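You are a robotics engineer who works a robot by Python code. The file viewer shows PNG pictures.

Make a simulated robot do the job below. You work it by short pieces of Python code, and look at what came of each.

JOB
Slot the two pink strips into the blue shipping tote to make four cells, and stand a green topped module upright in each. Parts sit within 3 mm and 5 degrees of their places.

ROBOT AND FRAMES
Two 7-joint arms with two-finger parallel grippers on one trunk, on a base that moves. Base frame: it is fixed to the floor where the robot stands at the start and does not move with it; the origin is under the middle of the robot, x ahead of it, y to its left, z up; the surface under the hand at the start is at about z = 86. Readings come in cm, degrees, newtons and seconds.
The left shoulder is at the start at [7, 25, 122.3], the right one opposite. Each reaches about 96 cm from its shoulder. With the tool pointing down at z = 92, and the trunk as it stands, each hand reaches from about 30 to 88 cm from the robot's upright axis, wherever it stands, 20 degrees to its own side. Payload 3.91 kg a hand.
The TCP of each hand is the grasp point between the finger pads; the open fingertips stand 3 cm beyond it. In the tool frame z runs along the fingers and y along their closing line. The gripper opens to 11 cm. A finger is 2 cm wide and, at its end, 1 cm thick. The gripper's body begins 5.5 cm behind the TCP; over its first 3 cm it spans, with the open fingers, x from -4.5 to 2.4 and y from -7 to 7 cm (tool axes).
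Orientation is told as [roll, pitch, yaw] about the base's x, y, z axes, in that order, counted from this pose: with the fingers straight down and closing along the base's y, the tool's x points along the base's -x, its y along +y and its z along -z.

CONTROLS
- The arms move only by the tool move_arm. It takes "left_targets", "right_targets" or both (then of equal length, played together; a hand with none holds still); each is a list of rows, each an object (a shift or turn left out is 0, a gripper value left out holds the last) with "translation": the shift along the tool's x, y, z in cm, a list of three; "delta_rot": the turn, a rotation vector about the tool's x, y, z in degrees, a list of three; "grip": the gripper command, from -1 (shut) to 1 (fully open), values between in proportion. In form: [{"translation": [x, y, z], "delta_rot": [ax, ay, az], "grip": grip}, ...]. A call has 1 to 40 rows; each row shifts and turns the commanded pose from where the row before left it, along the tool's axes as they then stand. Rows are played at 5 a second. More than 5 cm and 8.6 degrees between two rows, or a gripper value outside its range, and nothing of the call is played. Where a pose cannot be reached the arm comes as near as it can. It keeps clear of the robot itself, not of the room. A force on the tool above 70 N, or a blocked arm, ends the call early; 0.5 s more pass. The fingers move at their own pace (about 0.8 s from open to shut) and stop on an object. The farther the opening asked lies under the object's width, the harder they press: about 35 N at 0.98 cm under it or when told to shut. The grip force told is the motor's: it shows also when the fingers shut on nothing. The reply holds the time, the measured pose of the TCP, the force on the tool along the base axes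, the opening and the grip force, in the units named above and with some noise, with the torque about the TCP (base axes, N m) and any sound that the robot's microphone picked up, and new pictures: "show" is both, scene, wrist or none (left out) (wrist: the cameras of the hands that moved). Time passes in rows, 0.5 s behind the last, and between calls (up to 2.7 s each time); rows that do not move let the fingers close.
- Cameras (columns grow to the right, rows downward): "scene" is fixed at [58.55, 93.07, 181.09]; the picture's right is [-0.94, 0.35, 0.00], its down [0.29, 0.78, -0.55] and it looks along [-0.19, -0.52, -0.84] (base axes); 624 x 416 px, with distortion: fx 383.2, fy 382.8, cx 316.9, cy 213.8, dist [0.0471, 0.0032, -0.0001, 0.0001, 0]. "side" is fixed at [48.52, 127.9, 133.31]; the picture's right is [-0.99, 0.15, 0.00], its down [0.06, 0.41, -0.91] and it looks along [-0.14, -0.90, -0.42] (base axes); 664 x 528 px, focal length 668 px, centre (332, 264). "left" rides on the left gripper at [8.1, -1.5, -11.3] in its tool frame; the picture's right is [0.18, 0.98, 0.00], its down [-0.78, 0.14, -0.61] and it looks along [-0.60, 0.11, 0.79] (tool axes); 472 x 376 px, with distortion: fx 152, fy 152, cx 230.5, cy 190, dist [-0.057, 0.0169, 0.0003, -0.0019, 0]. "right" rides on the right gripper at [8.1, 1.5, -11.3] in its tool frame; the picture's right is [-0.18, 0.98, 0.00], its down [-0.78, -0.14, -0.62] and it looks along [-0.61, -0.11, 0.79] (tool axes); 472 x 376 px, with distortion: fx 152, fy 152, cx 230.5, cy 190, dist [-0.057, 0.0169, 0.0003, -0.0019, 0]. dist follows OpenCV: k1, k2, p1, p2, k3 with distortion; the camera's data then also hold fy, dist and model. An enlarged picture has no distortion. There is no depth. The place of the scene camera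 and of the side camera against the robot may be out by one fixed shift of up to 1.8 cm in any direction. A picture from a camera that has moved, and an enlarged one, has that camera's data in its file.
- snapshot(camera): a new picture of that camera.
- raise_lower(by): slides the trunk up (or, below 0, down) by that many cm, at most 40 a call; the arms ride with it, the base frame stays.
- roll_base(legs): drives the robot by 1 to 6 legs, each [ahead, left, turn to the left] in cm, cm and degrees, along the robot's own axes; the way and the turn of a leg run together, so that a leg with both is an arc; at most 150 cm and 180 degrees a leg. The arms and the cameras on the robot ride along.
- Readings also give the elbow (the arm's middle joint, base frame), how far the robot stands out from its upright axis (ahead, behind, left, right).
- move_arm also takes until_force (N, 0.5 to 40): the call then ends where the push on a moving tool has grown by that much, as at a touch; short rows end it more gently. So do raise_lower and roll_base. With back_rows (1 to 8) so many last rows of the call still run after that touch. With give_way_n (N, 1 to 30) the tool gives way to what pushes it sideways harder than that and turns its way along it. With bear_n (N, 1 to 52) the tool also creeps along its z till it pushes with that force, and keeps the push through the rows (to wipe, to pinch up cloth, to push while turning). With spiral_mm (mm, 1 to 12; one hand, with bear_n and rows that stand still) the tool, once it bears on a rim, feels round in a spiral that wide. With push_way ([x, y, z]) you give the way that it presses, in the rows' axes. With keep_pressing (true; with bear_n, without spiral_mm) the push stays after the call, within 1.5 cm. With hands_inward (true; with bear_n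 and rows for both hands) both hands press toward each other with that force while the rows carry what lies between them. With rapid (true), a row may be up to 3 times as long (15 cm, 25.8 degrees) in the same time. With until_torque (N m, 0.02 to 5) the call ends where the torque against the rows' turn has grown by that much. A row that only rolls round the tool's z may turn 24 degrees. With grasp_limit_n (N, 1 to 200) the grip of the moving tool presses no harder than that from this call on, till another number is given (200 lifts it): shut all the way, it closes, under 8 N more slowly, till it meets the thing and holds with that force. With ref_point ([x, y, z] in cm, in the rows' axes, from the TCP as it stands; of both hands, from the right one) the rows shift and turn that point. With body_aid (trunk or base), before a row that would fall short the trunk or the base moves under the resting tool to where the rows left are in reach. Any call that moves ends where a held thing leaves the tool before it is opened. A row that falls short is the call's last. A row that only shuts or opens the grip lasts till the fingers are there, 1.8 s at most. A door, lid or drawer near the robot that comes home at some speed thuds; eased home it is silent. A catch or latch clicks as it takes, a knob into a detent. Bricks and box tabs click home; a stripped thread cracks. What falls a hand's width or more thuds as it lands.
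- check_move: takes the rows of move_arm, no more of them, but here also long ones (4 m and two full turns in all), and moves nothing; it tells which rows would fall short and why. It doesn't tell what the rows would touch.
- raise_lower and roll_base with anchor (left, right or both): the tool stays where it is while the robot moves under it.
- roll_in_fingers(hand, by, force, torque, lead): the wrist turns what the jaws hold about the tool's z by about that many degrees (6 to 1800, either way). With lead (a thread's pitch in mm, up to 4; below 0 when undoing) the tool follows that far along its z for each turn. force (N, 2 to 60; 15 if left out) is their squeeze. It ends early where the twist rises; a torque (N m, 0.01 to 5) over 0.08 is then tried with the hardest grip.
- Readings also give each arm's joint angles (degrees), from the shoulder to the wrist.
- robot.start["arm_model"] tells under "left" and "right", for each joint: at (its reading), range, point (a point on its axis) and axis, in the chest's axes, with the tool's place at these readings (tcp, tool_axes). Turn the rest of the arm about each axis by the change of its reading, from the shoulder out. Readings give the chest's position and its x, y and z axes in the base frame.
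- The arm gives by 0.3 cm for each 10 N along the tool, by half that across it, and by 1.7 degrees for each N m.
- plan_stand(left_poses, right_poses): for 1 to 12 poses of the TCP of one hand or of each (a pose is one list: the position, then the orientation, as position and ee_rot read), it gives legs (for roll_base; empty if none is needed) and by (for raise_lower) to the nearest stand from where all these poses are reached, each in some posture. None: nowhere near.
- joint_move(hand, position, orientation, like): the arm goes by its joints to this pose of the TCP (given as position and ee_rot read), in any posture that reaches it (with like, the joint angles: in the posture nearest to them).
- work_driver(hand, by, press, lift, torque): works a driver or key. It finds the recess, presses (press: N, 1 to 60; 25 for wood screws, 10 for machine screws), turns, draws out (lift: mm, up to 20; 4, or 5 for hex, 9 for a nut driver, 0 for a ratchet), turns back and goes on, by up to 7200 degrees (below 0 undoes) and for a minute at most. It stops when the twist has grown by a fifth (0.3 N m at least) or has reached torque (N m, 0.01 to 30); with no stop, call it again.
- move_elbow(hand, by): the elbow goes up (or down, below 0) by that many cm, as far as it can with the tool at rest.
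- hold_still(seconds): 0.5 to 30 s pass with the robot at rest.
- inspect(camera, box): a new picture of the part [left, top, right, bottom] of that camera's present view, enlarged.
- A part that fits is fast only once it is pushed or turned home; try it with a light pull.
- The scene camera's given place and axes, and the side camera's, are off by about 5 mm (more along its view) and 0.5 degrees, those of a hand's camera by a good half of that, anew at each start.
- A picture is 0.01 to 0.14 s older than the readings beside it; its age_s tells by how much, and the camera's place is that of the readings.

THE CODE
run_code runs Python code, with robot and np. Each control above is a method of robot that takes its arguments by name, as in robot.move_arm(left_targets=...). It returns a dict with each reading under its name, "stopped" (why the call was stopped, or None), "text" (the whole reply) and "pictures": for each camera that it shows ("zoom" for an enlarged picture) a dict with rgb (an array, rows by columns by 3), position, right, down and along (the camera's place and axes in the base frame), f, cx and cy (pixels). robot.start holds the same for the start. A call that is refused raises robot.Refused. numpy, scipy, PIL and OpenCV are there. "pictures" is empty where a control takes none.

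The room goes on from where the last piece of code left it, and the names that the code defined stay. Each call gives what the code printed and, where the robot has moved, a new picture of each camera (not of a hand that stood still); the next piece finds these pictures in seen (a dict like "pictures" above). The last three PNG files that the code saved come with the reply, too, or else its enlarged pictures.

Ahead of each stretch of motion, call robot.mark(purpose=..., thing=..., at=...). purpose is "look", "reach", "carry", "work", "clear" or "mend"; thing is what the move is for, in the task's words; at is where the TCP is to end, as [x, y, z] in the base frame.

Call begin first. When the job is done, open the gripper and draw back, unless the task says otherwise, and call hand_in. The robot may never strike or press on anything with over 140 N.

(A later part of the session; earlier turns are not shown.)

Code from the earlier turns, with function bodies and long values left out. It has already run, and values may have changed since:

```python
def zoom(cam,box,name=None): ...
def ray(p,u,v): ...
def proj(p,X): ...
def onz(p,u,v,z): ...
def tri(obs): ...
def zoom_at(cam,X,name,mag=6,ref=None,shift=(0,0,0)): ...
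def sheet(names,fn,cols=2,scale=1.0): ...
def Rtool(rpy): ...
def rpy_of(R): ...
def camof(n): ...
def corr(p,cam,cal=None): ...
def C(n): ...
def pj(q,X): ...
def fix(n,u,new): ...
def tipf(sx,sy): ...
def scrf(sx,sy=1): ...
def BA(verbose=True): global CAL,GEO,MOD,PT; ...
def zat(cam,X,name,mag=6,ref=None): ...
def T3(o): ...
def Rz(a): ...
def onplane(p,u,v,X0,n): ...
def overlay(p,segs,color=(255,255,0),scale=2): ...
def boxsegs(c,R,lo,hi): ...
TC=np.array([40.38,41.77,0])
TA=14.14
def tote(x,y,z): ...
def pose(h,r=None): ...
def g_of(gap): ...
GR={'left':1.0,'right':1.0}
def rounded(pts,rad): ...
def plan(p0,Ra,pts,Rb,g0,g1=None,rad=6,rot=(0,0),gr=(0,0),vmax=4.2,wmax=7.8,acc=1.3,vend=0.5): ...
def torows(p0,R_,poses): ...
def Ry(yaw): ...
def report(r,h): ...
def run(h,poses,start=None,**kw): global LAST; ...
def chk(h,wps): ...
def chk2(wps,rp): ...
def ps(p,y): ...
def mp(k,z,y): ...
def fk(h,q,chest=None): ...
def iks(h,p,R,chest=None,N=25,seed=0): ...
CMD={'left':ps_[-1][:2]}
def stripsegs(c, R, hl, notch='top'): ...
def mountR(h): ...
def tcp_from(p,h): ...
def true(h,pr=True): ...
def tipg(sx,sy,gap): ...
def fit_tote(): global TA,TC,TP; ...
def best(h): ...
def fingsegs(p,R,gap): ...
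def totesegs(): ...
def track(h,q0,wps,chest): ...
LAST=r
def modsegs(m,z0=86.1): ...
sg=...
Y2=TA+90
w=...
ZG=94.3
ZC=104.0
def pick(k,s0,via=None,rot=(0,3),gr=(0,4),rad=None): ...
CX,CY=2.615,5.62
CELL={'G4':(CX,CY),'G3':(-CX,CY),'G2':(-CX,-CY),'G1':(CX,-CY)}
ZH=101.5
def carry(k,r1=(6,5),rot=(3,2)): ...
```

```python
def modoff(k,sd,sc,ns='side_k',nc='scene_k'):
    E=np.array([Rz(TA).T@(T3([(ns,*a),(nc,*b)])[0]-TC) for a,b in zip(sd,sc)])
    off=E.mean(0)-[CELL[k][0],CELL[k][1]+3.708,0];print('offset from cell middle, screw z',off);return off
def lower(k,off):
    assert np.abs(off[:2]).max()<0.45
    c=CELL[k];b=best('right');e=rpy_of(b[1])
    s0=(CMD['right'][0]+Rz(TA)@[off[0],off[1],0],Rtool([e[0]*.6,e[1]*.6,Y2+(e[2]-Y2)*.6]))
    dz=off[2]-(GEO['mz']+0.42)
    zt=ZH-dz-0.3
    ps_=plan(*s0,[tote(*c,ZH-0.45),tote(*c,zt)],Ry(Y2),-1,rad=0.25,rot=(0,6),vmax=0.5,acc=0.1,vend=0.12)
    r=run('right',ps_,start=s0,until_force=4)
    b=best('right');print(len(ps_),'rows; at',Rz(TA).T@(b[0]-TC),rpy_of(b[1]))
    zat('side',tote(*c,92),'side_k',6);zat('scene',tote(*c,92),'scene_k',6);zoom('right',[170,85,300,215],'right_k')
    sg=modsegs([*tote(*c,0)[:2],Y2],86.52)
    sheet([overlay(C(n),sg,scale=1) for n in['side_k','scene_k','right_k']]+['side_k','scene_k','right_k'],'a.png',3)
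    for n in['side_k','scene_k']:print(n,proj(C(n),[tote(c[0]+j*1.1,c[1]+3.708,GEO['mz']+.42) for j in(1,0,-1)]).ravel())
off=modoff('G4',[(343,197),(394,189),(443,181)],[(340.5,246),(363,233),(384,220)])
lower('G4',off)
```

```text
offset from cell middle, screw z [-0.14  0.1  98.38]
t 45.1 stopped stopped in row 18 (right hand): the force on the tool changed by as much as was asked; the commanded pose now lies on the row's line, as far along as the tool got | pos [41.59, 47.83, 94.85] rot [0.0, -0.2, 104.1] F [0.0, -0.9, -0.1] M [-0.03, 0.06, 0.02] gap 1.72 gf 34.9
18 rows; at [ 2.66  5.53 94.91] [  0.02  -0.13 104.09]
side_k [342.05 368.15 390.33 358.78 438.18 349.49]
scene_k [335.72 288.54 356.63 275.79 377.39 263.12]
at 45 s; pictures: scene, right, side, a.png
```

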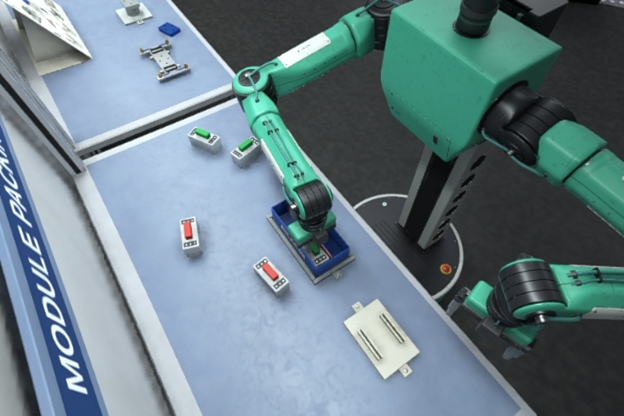

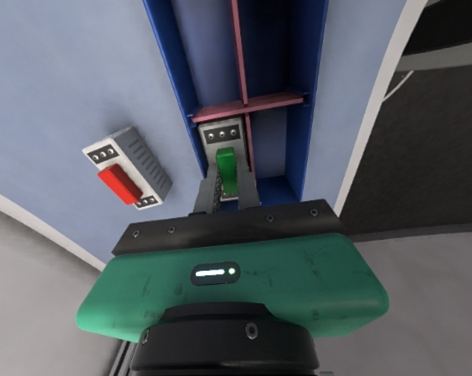

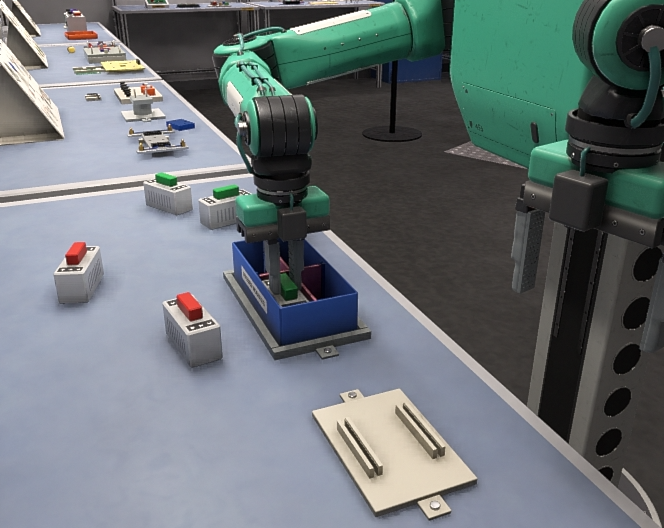

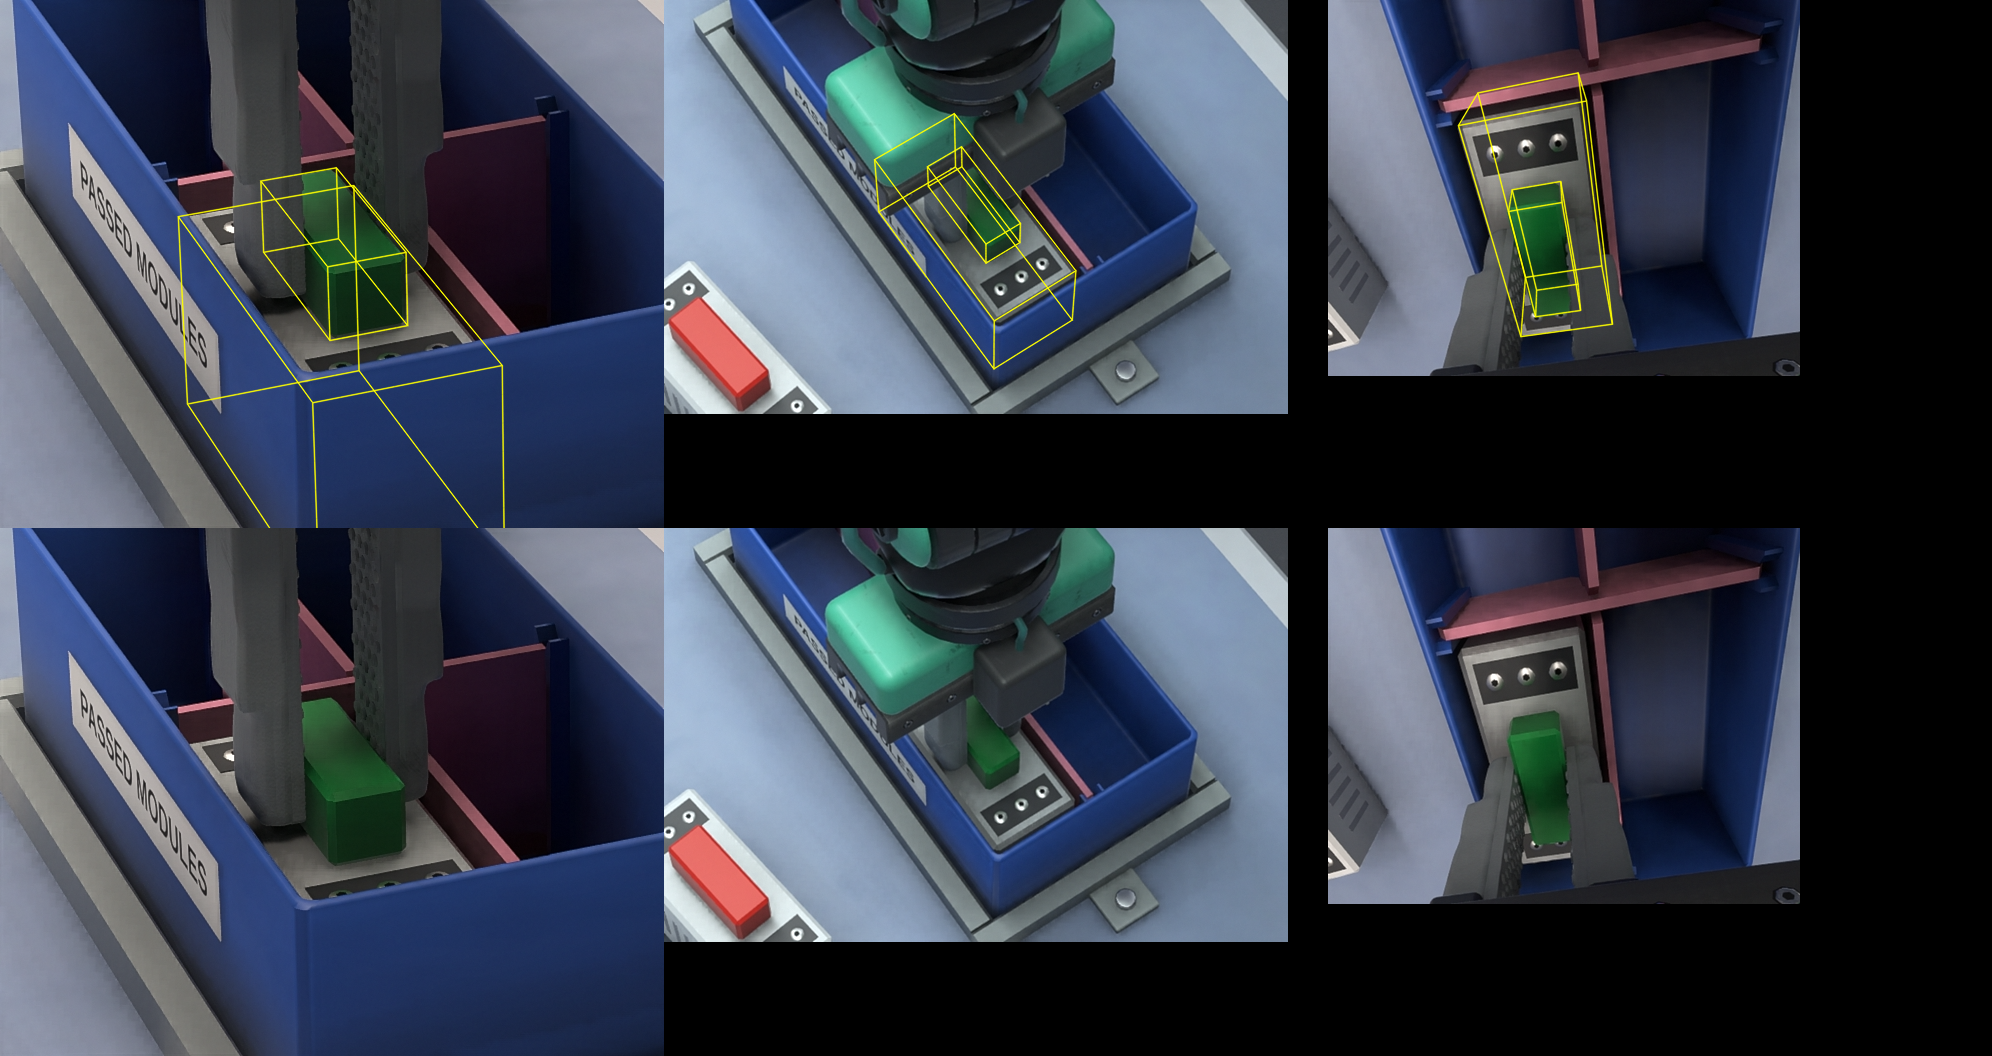

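```python
def release(k):
    b=best('right');e=rpy_of(b[1]);s0=(b[0],Rtool([e[0]*.6,e[1]*.6,Y2+(e[2]-Y2)*.6]))
    robot.mark(purpose='clear',thing='green topped module',at=(s0[0]+[0,0,4]).tolist())
    run('right',[(*s0,g_of(2.3))],start=s0)
    return s0
s0=release('G4')
ok=pick('G3',s0,via=[[s0[0][0],s0[0][1],101]],rad=[(3.8,7),(7,4)],rot=(3,3),gr=(3,4))
zat('side',[*MOD['G3'][:2],92],'side_j1',6);zoom('right',[170,85,300,215],'right_j1');zat('scene',tote(0,3,92),'scene_j1',6)
sheet([overlay(C(n),modsegs(MOD['G3'])+fingsegs(*CMD['right'],1.7),scale=1) for n in['side_j1','right_j1']]+[overlay(C('scene_j1'),modsegs([*tote(*CELL['G4'],0)[:2],Y2],86.52)+totesegs(),scale=1)],'a.png',3)
```

```text
t 45.7 stopped None | pos [41.64, 47.87, 94.85] rot [0.1, -0.1, 104.1] F [-0.7, -0.5, 0.0] M [-0.01, 0.01, 0.02] gap 2.32 gf 0.0
    left_mean force: [-0.12, 0.06, -0.04]
    right_mean force: [-0.16, -0.22, -0.21]
t 49.2 stopped None | pos [39.17, 16.14, 94.24] rot [0.2, 0.3, 84.1] F [0.2, 0.4, 1.2] M [-0.04, 0.02, -0.03] gap 3.85 gf 0.1
err [ 0.03 -0.19  0.01] [ 0.23  0.25 84.07]
t 49.9 stopped None | pos [39.24, 16.3, 94.26] rot [0.2, -0.1, 84.0] F [0.0, 0.8, -0.2] M [0.0, 0.0, -0.03] gap 1.75 gf 35.1
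    left_mean force: [-0.03, 0.05, -0.07]
    right_mean force: [-0.1, 0.22, -0.07]
at grasp [ 0.01 -0.11 -0.01]
at 50 s; pictures: scene, right, side, a.png
```

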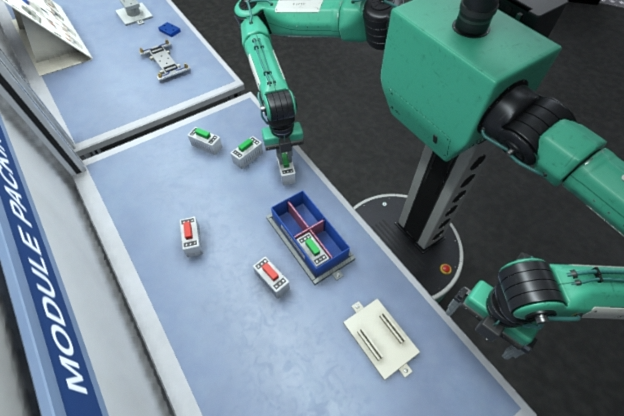

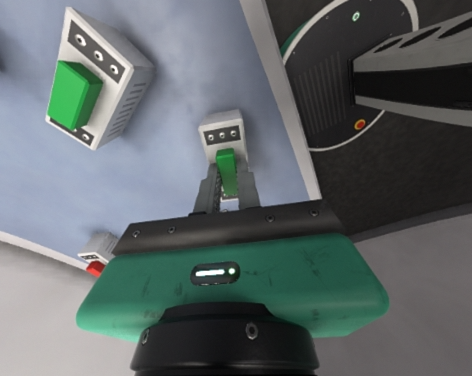

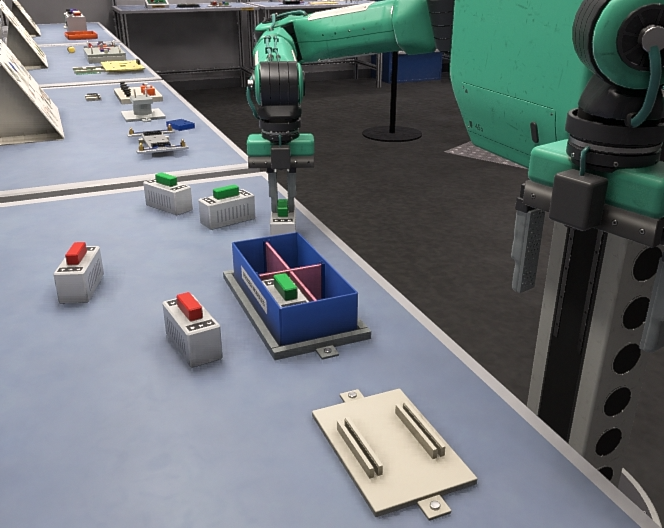

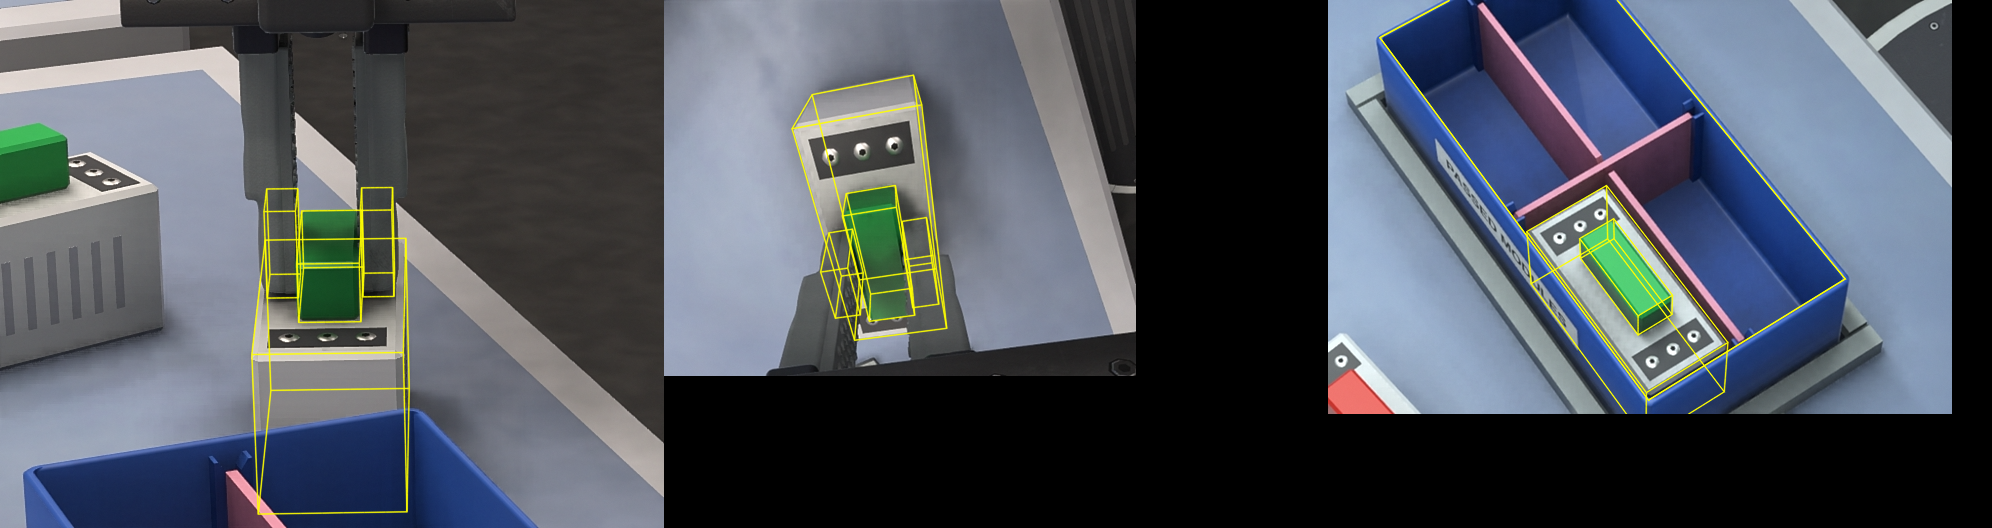

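```python
carry('G3',r1=(6,6))
```

```text
t 53.9 stopped None | pos [36.34, 46.54, 101.3] rot [0.0, 0.2, 104.2] F [0.1, 0.1, -2.2] M [0.01, -0.01, 0.02] gap 1.74 gf 34.8
err (tote axes) [-0.12 -0.16 -0.17] [  0.02   0.1  104.24]
side_k [348.56 196.56 396.54 188.54 444.09 180.6 ]
scene_k [344.71 242.22 366.12 229.42 387.38 216.71]
at 54 s; pictures: scene, right, side, a.png
```

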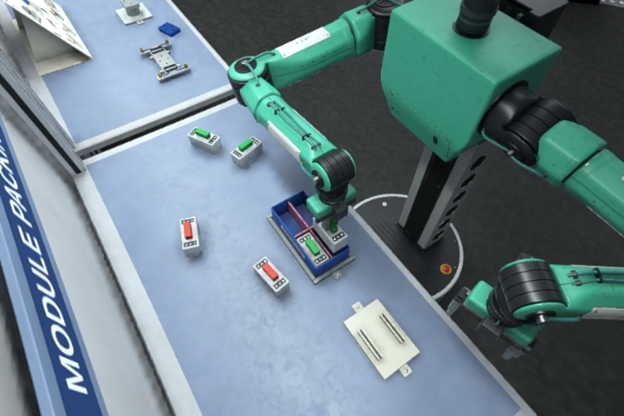

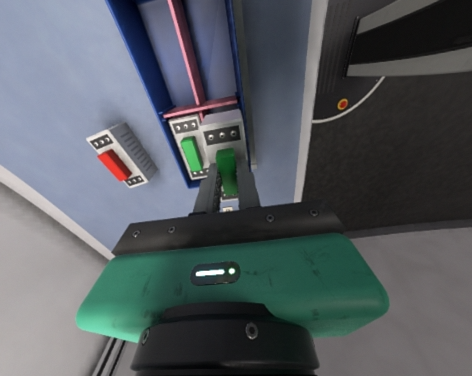

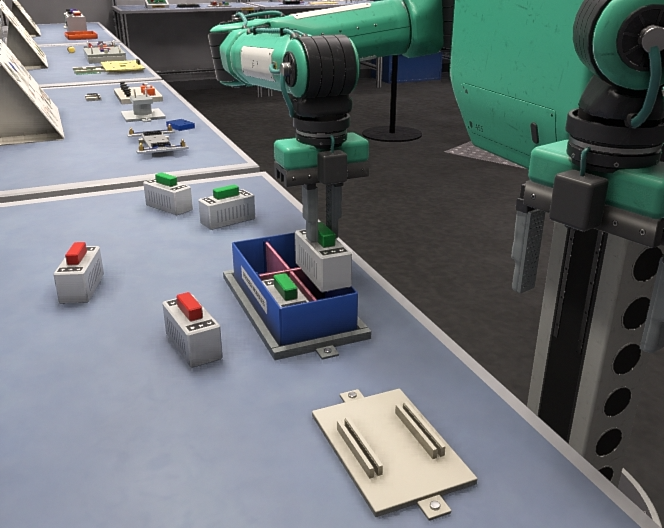

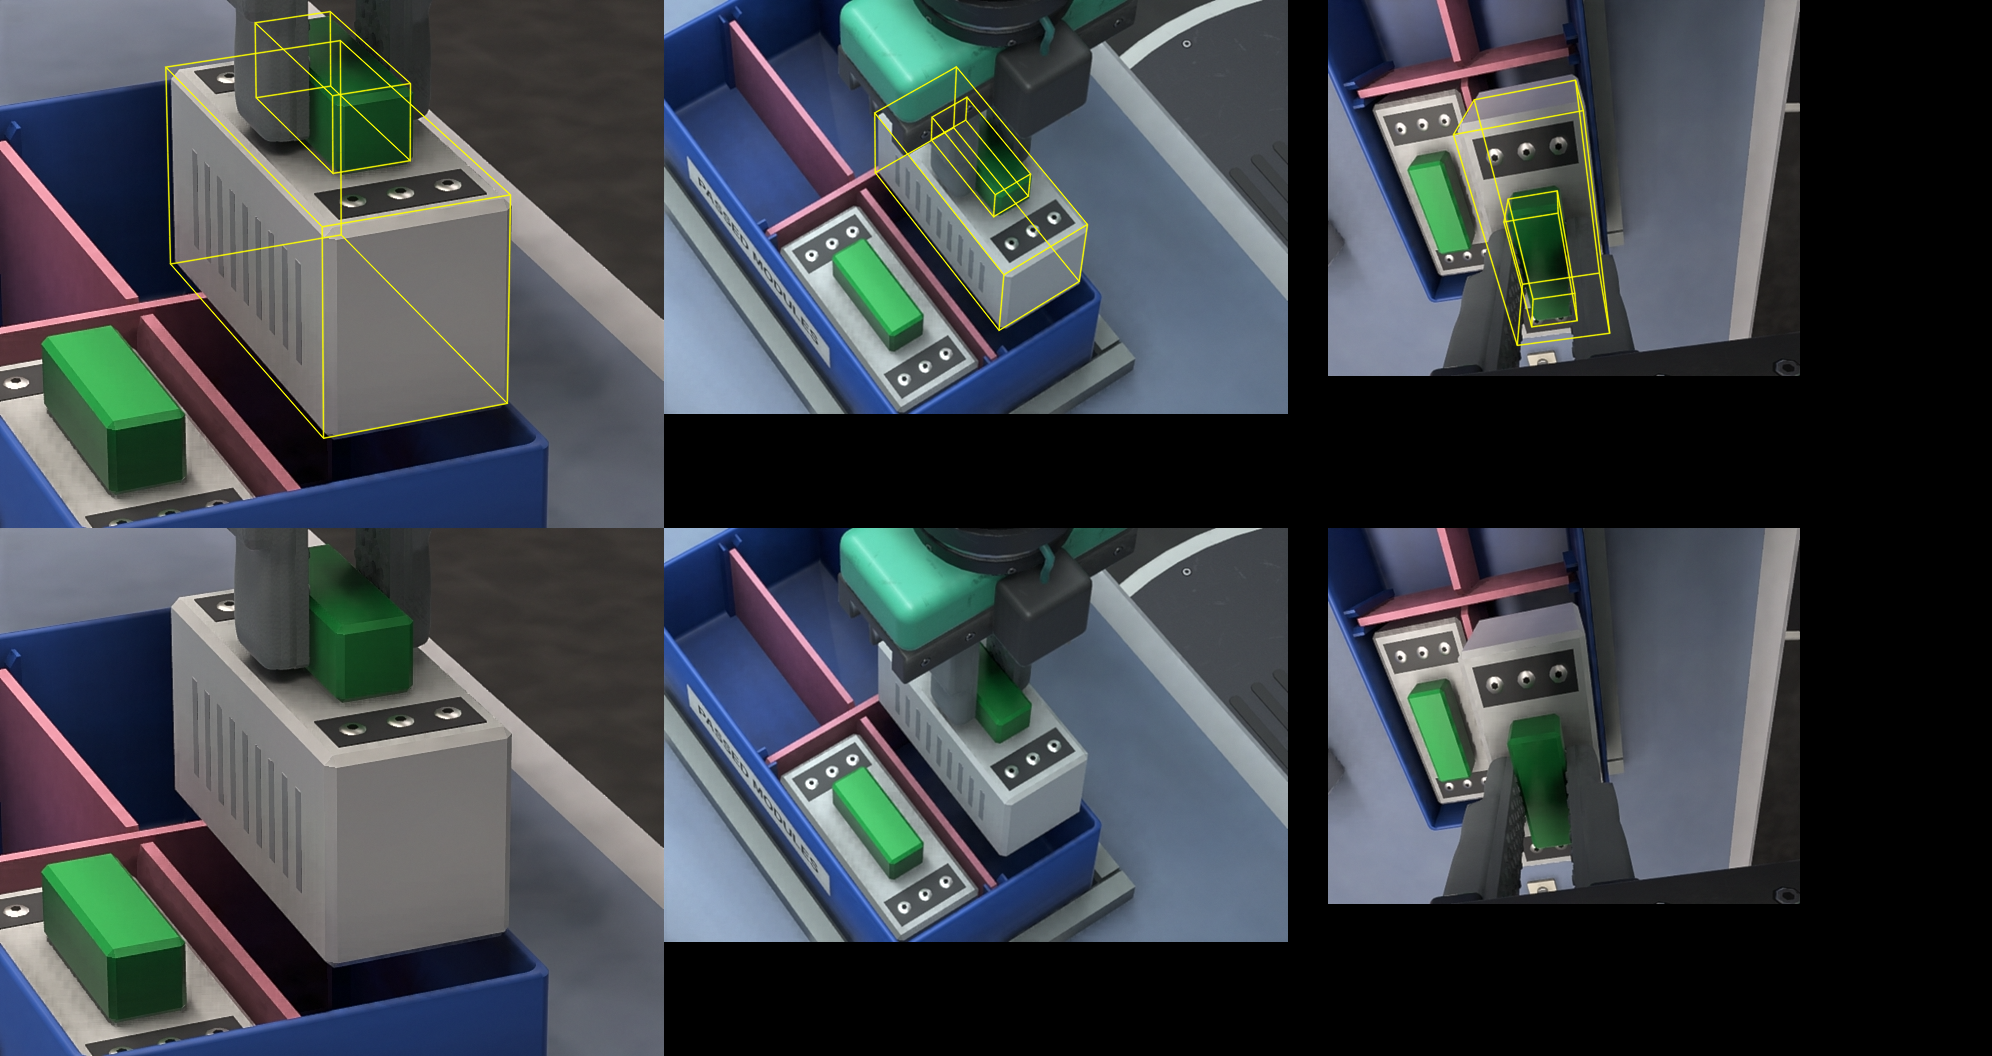

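```python
off=modoff('G3',[(352,201),(401,193),(448,185)],[(347,243.5),(368.5,231),(390,218)])
lower('G3',off)
```

```text
offset from cell middle, screw z [-0.07  0.07 98.22]
t 57.9 stopped stopped in row 17 (right hand): the force on the tool changed by as much as was asked; the commanded pose now lies on the row's line, as far along as the tool got | pos [36.65, 46.45, 94.64] rot [0.0, 0.2, 104.2] F [-0.4, -0.3, -1.0] M [0.0, 0.0, 0.03] gap 1.74 gf 34.9
17 rows; at [-2.54  5.36 94.7 ] [ -0.     0.06 104.19]
side_k [349.47 360.47 395.88 351.47 441.9  342.54]
scene_k [337.57 284.3  357.5  272.14 377.3  260.06]
at 58 s; pictures: scene, right, side, a.png
```

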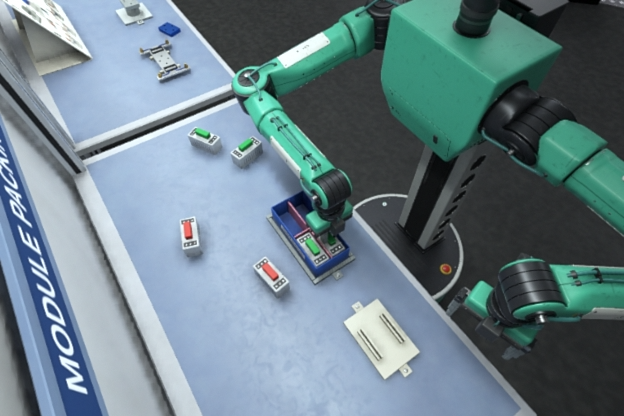

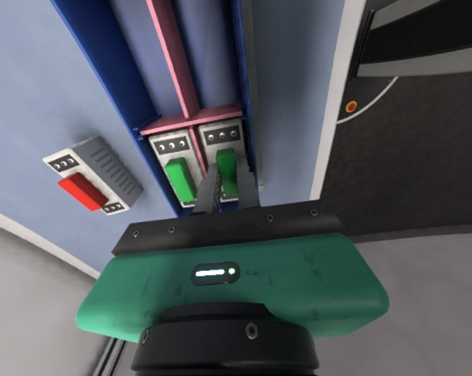

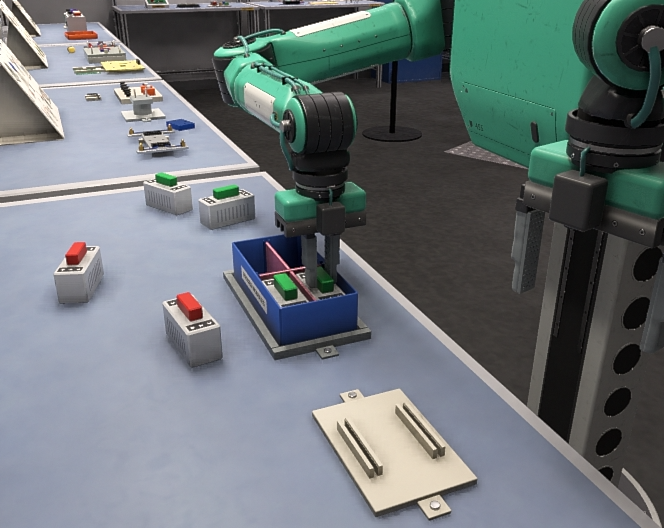

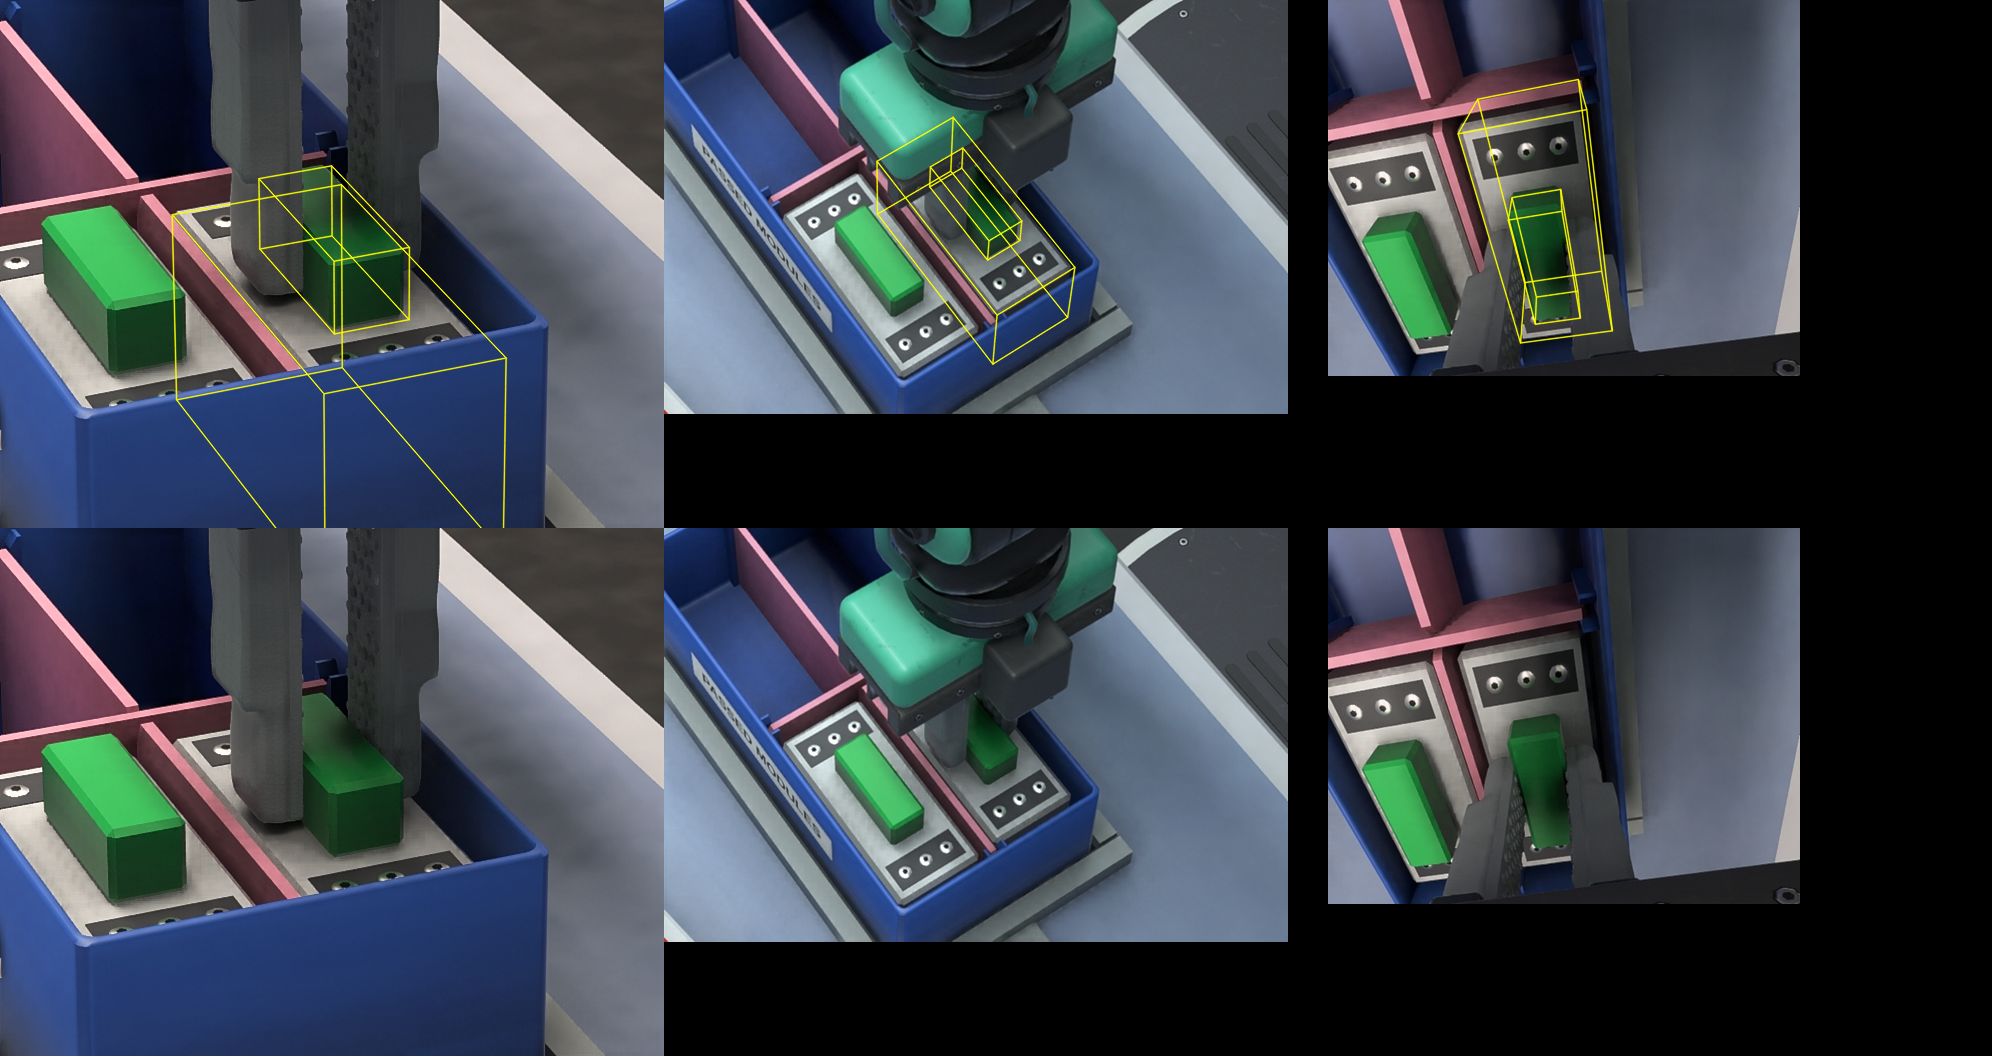

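```python
modoff('G3',[(344,359),(391,349),(437,340)],[(335,283),(355.5,271),(375,259)])
s0=release('G3')
ok=pick('G2',s0,via=[[s0[0][0],s0[0][1],101]],rad=[(3.8,7),(7,4)],rot=(3,3),gr=(3,4))
zat('side',[*MOD['G2'][:2],92],'side_j1',6);zoom('right',[170,85,300,215],'right_j1')
sheet([overlay(C(n),modsegs(MOD['G2'])+fingsegs(*CMD['right'],1.7),scale=1) for n in['side_j1','right_j1']],'b.png',2)
if ok and 1.6<LAST['right_finger_gap']<1.9: carry('G2',r1=(6,6))
```

```text
offset from cell middle, screw z [ 0.07 -0.1  91.55]
t 58.5 stopped None | pos [36.67, 46.49, 94.64] rot [0.0, 0.2, 104.2] F [0.4, -0.4, -0.2] M [-0.02, -0.01, 0.02] gap 2.35 gf 0.0
    left_mean force: [-0.06, -0.02, -0.07]
    right_mean force: [-0.14, -0.44, -0.37]
t 62.8 stopped None | pos [48.96, 6.15, 94.28] rot [0.1, 0.1, 28.5] F [-0.2, -0.7, -1.3] M [0.01, -0.04, -0.02] gap 3.9 gf 0.1
err [-0.1  -0.04 -0.01] [ 0.08  0.04 28.61]
t 63.8 stopped None | pos [48.93, 6.15, 94.3] rot [0.2, 0.2, 28.5] F [0.2, -0.3, -0.2] M [0.03, 0.01, 0.01] gap 1.73 gf 34.9
    left_mean force: [0.01, 0.04, -0.01]
    right_mean force: [0.0, -0.26, 0.16]
at grasp [-0.13 -0.04  0.01]
t 67.9 stopped None | pos [39.06, 35.82, 101.47] rot [-0.2, 0.0, 104.0] F [0.0, -0.1, -0.8] M [-0.01, 0.0, -0.02] gap 1.73 gf 35.1
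err (tote axes) [-0.09  0.05  0.01] [ -0.16  -0.04 103.97]
side_k [338.89 198.03 382.7  191.56 426.16 185.14]
scene_k [333.2  231.05 354.01 219.54 374.69 208.1 ]
at 68 s; pictures: scene, right, side, b.png, a.png
```

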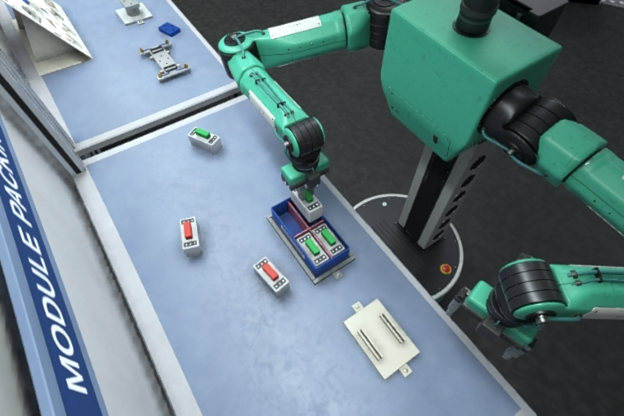

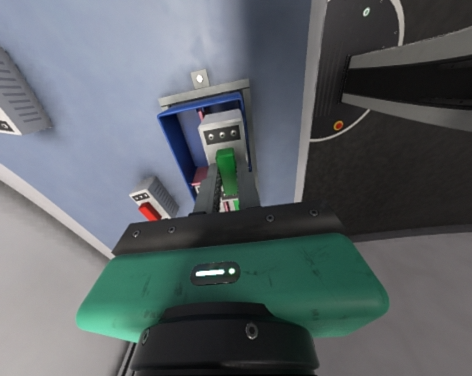

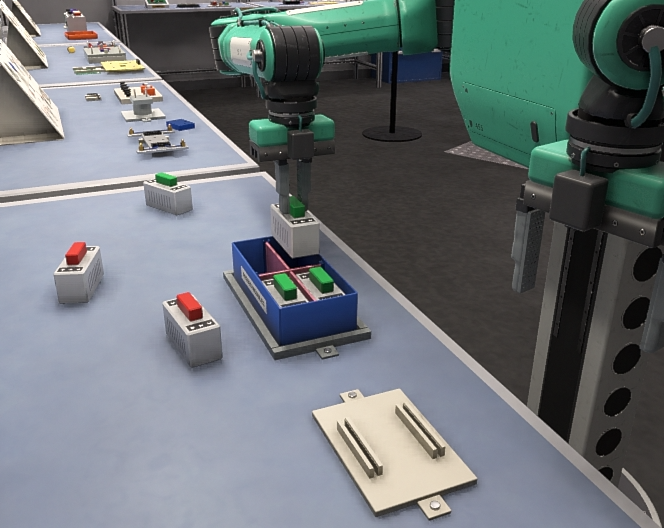

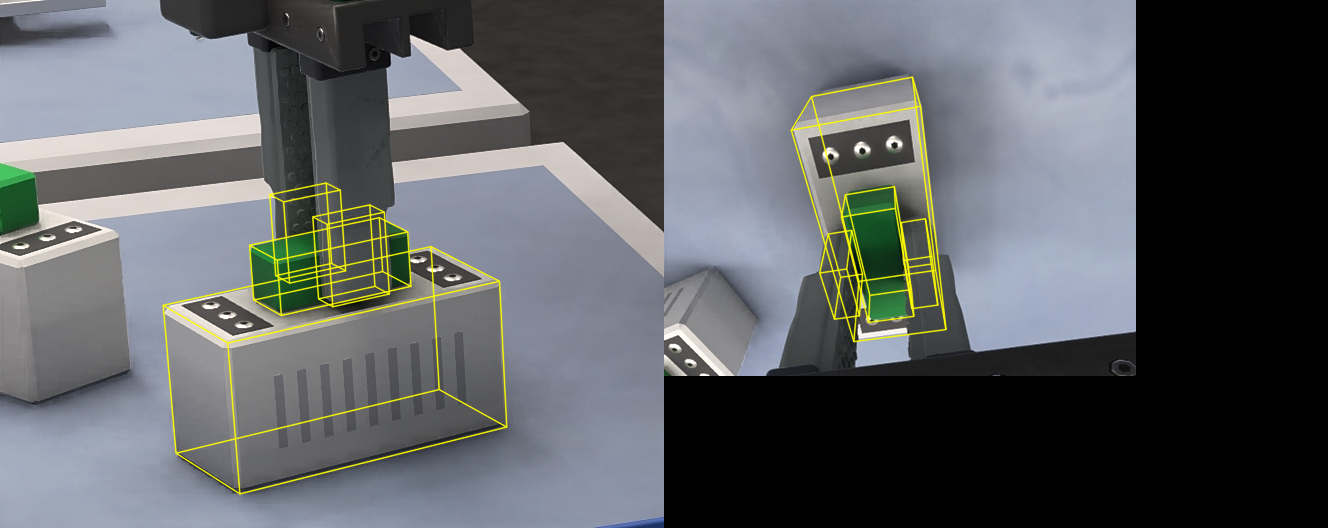

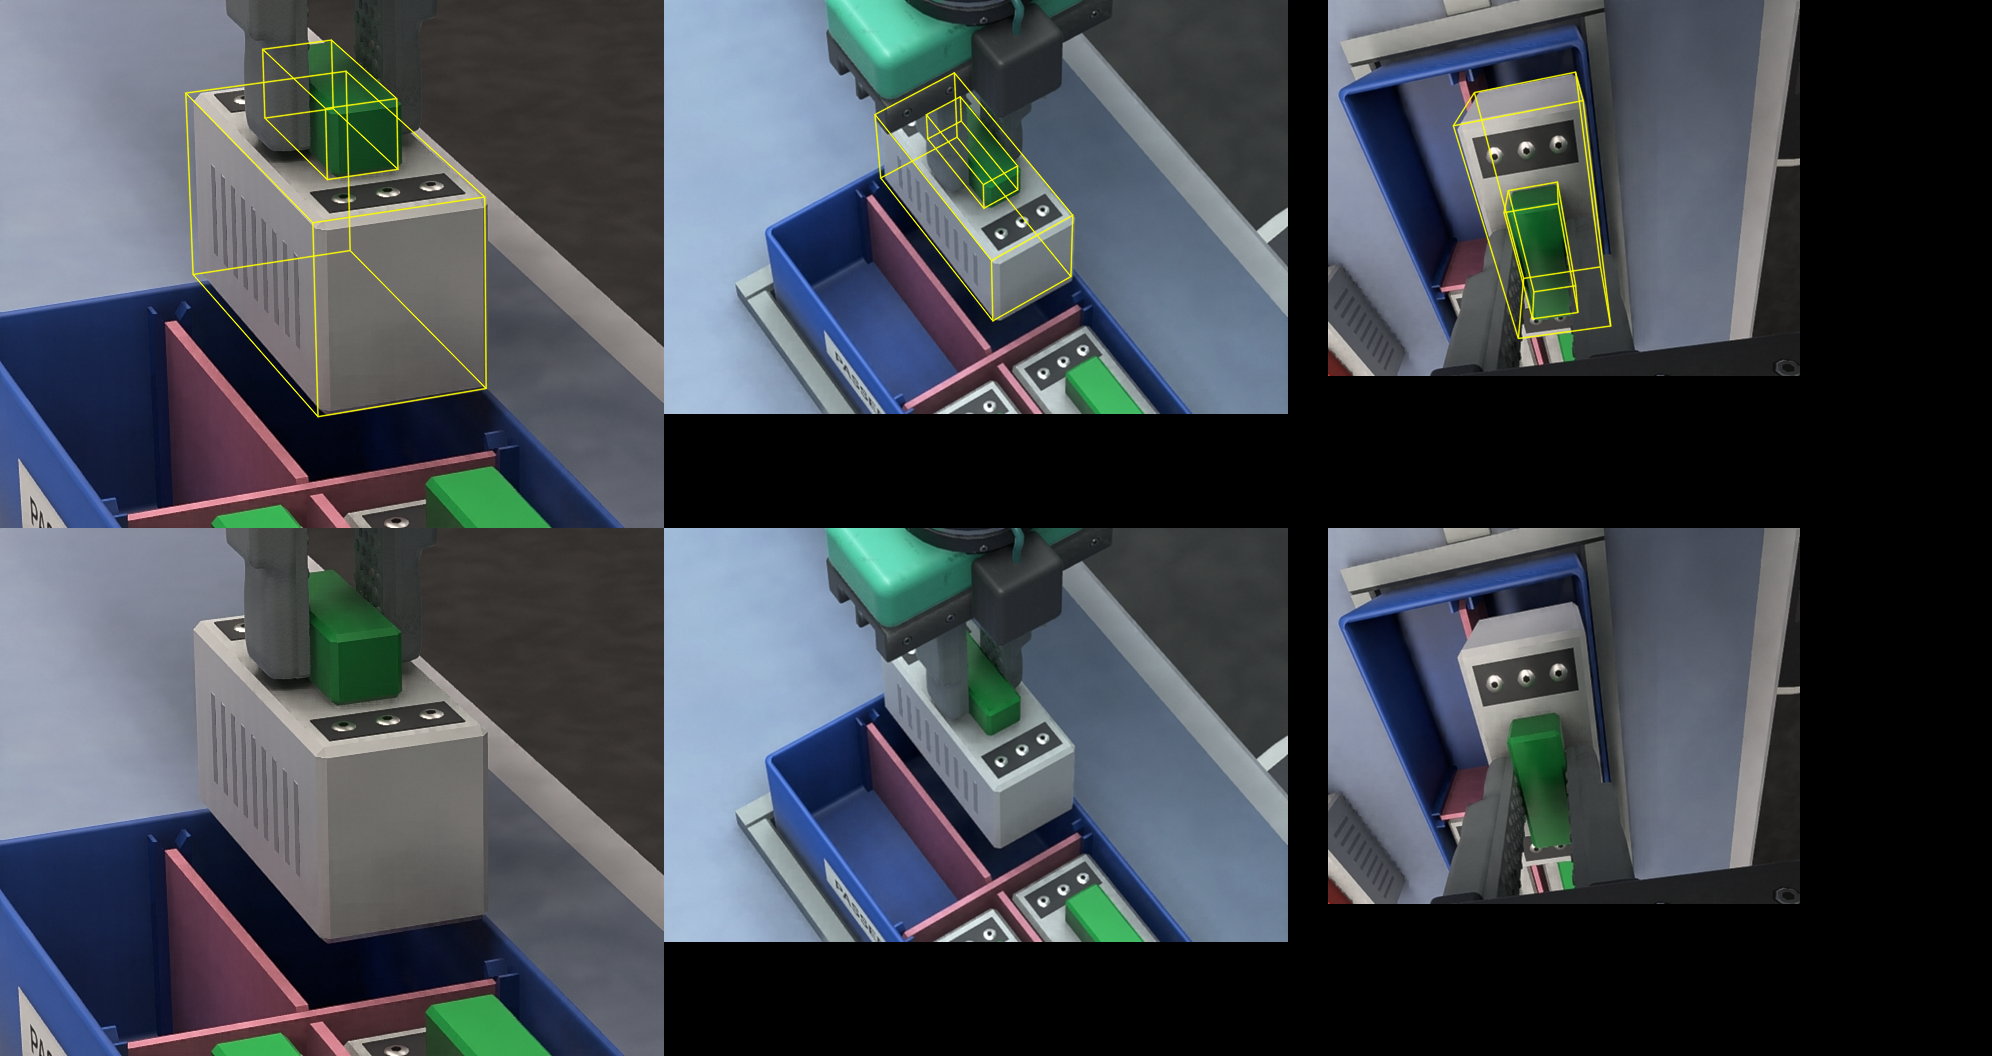

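```python
off=modoff('G2',[(343.5,198.5),(388,192),(431.5,186)],[(337,233),(358,221.5),(379,210.5)])
off[:2]*=0.65
lower('G2',off)
```

```text
offset from cell middle, screw z [-0.05  0.23 98.36]
t 72.1 stopped stopped in row 18 (right hand): the force on the tool changed by as much as was asked; the commanded pose now lies on the row's line, as far along as the tool got | pos [39.2, 35.79, 94.7] rot [-0.1, 0.3, 104.2] F [0.4, -0.3, -0.8] M [-0.02, 0.03, 0.05] gap 1.73 gf 35.3
18 rows; at [-2.62 -5.75 94.67] [  0.     0.21 104.25]
side_k [342.05 345.5  384.68 338.17 426.98 330.88]
scene_k [334.69 277.41 354.4  266.24 373.98 255.14]
at 72 s; pictures: scene, right, side, a.png
```

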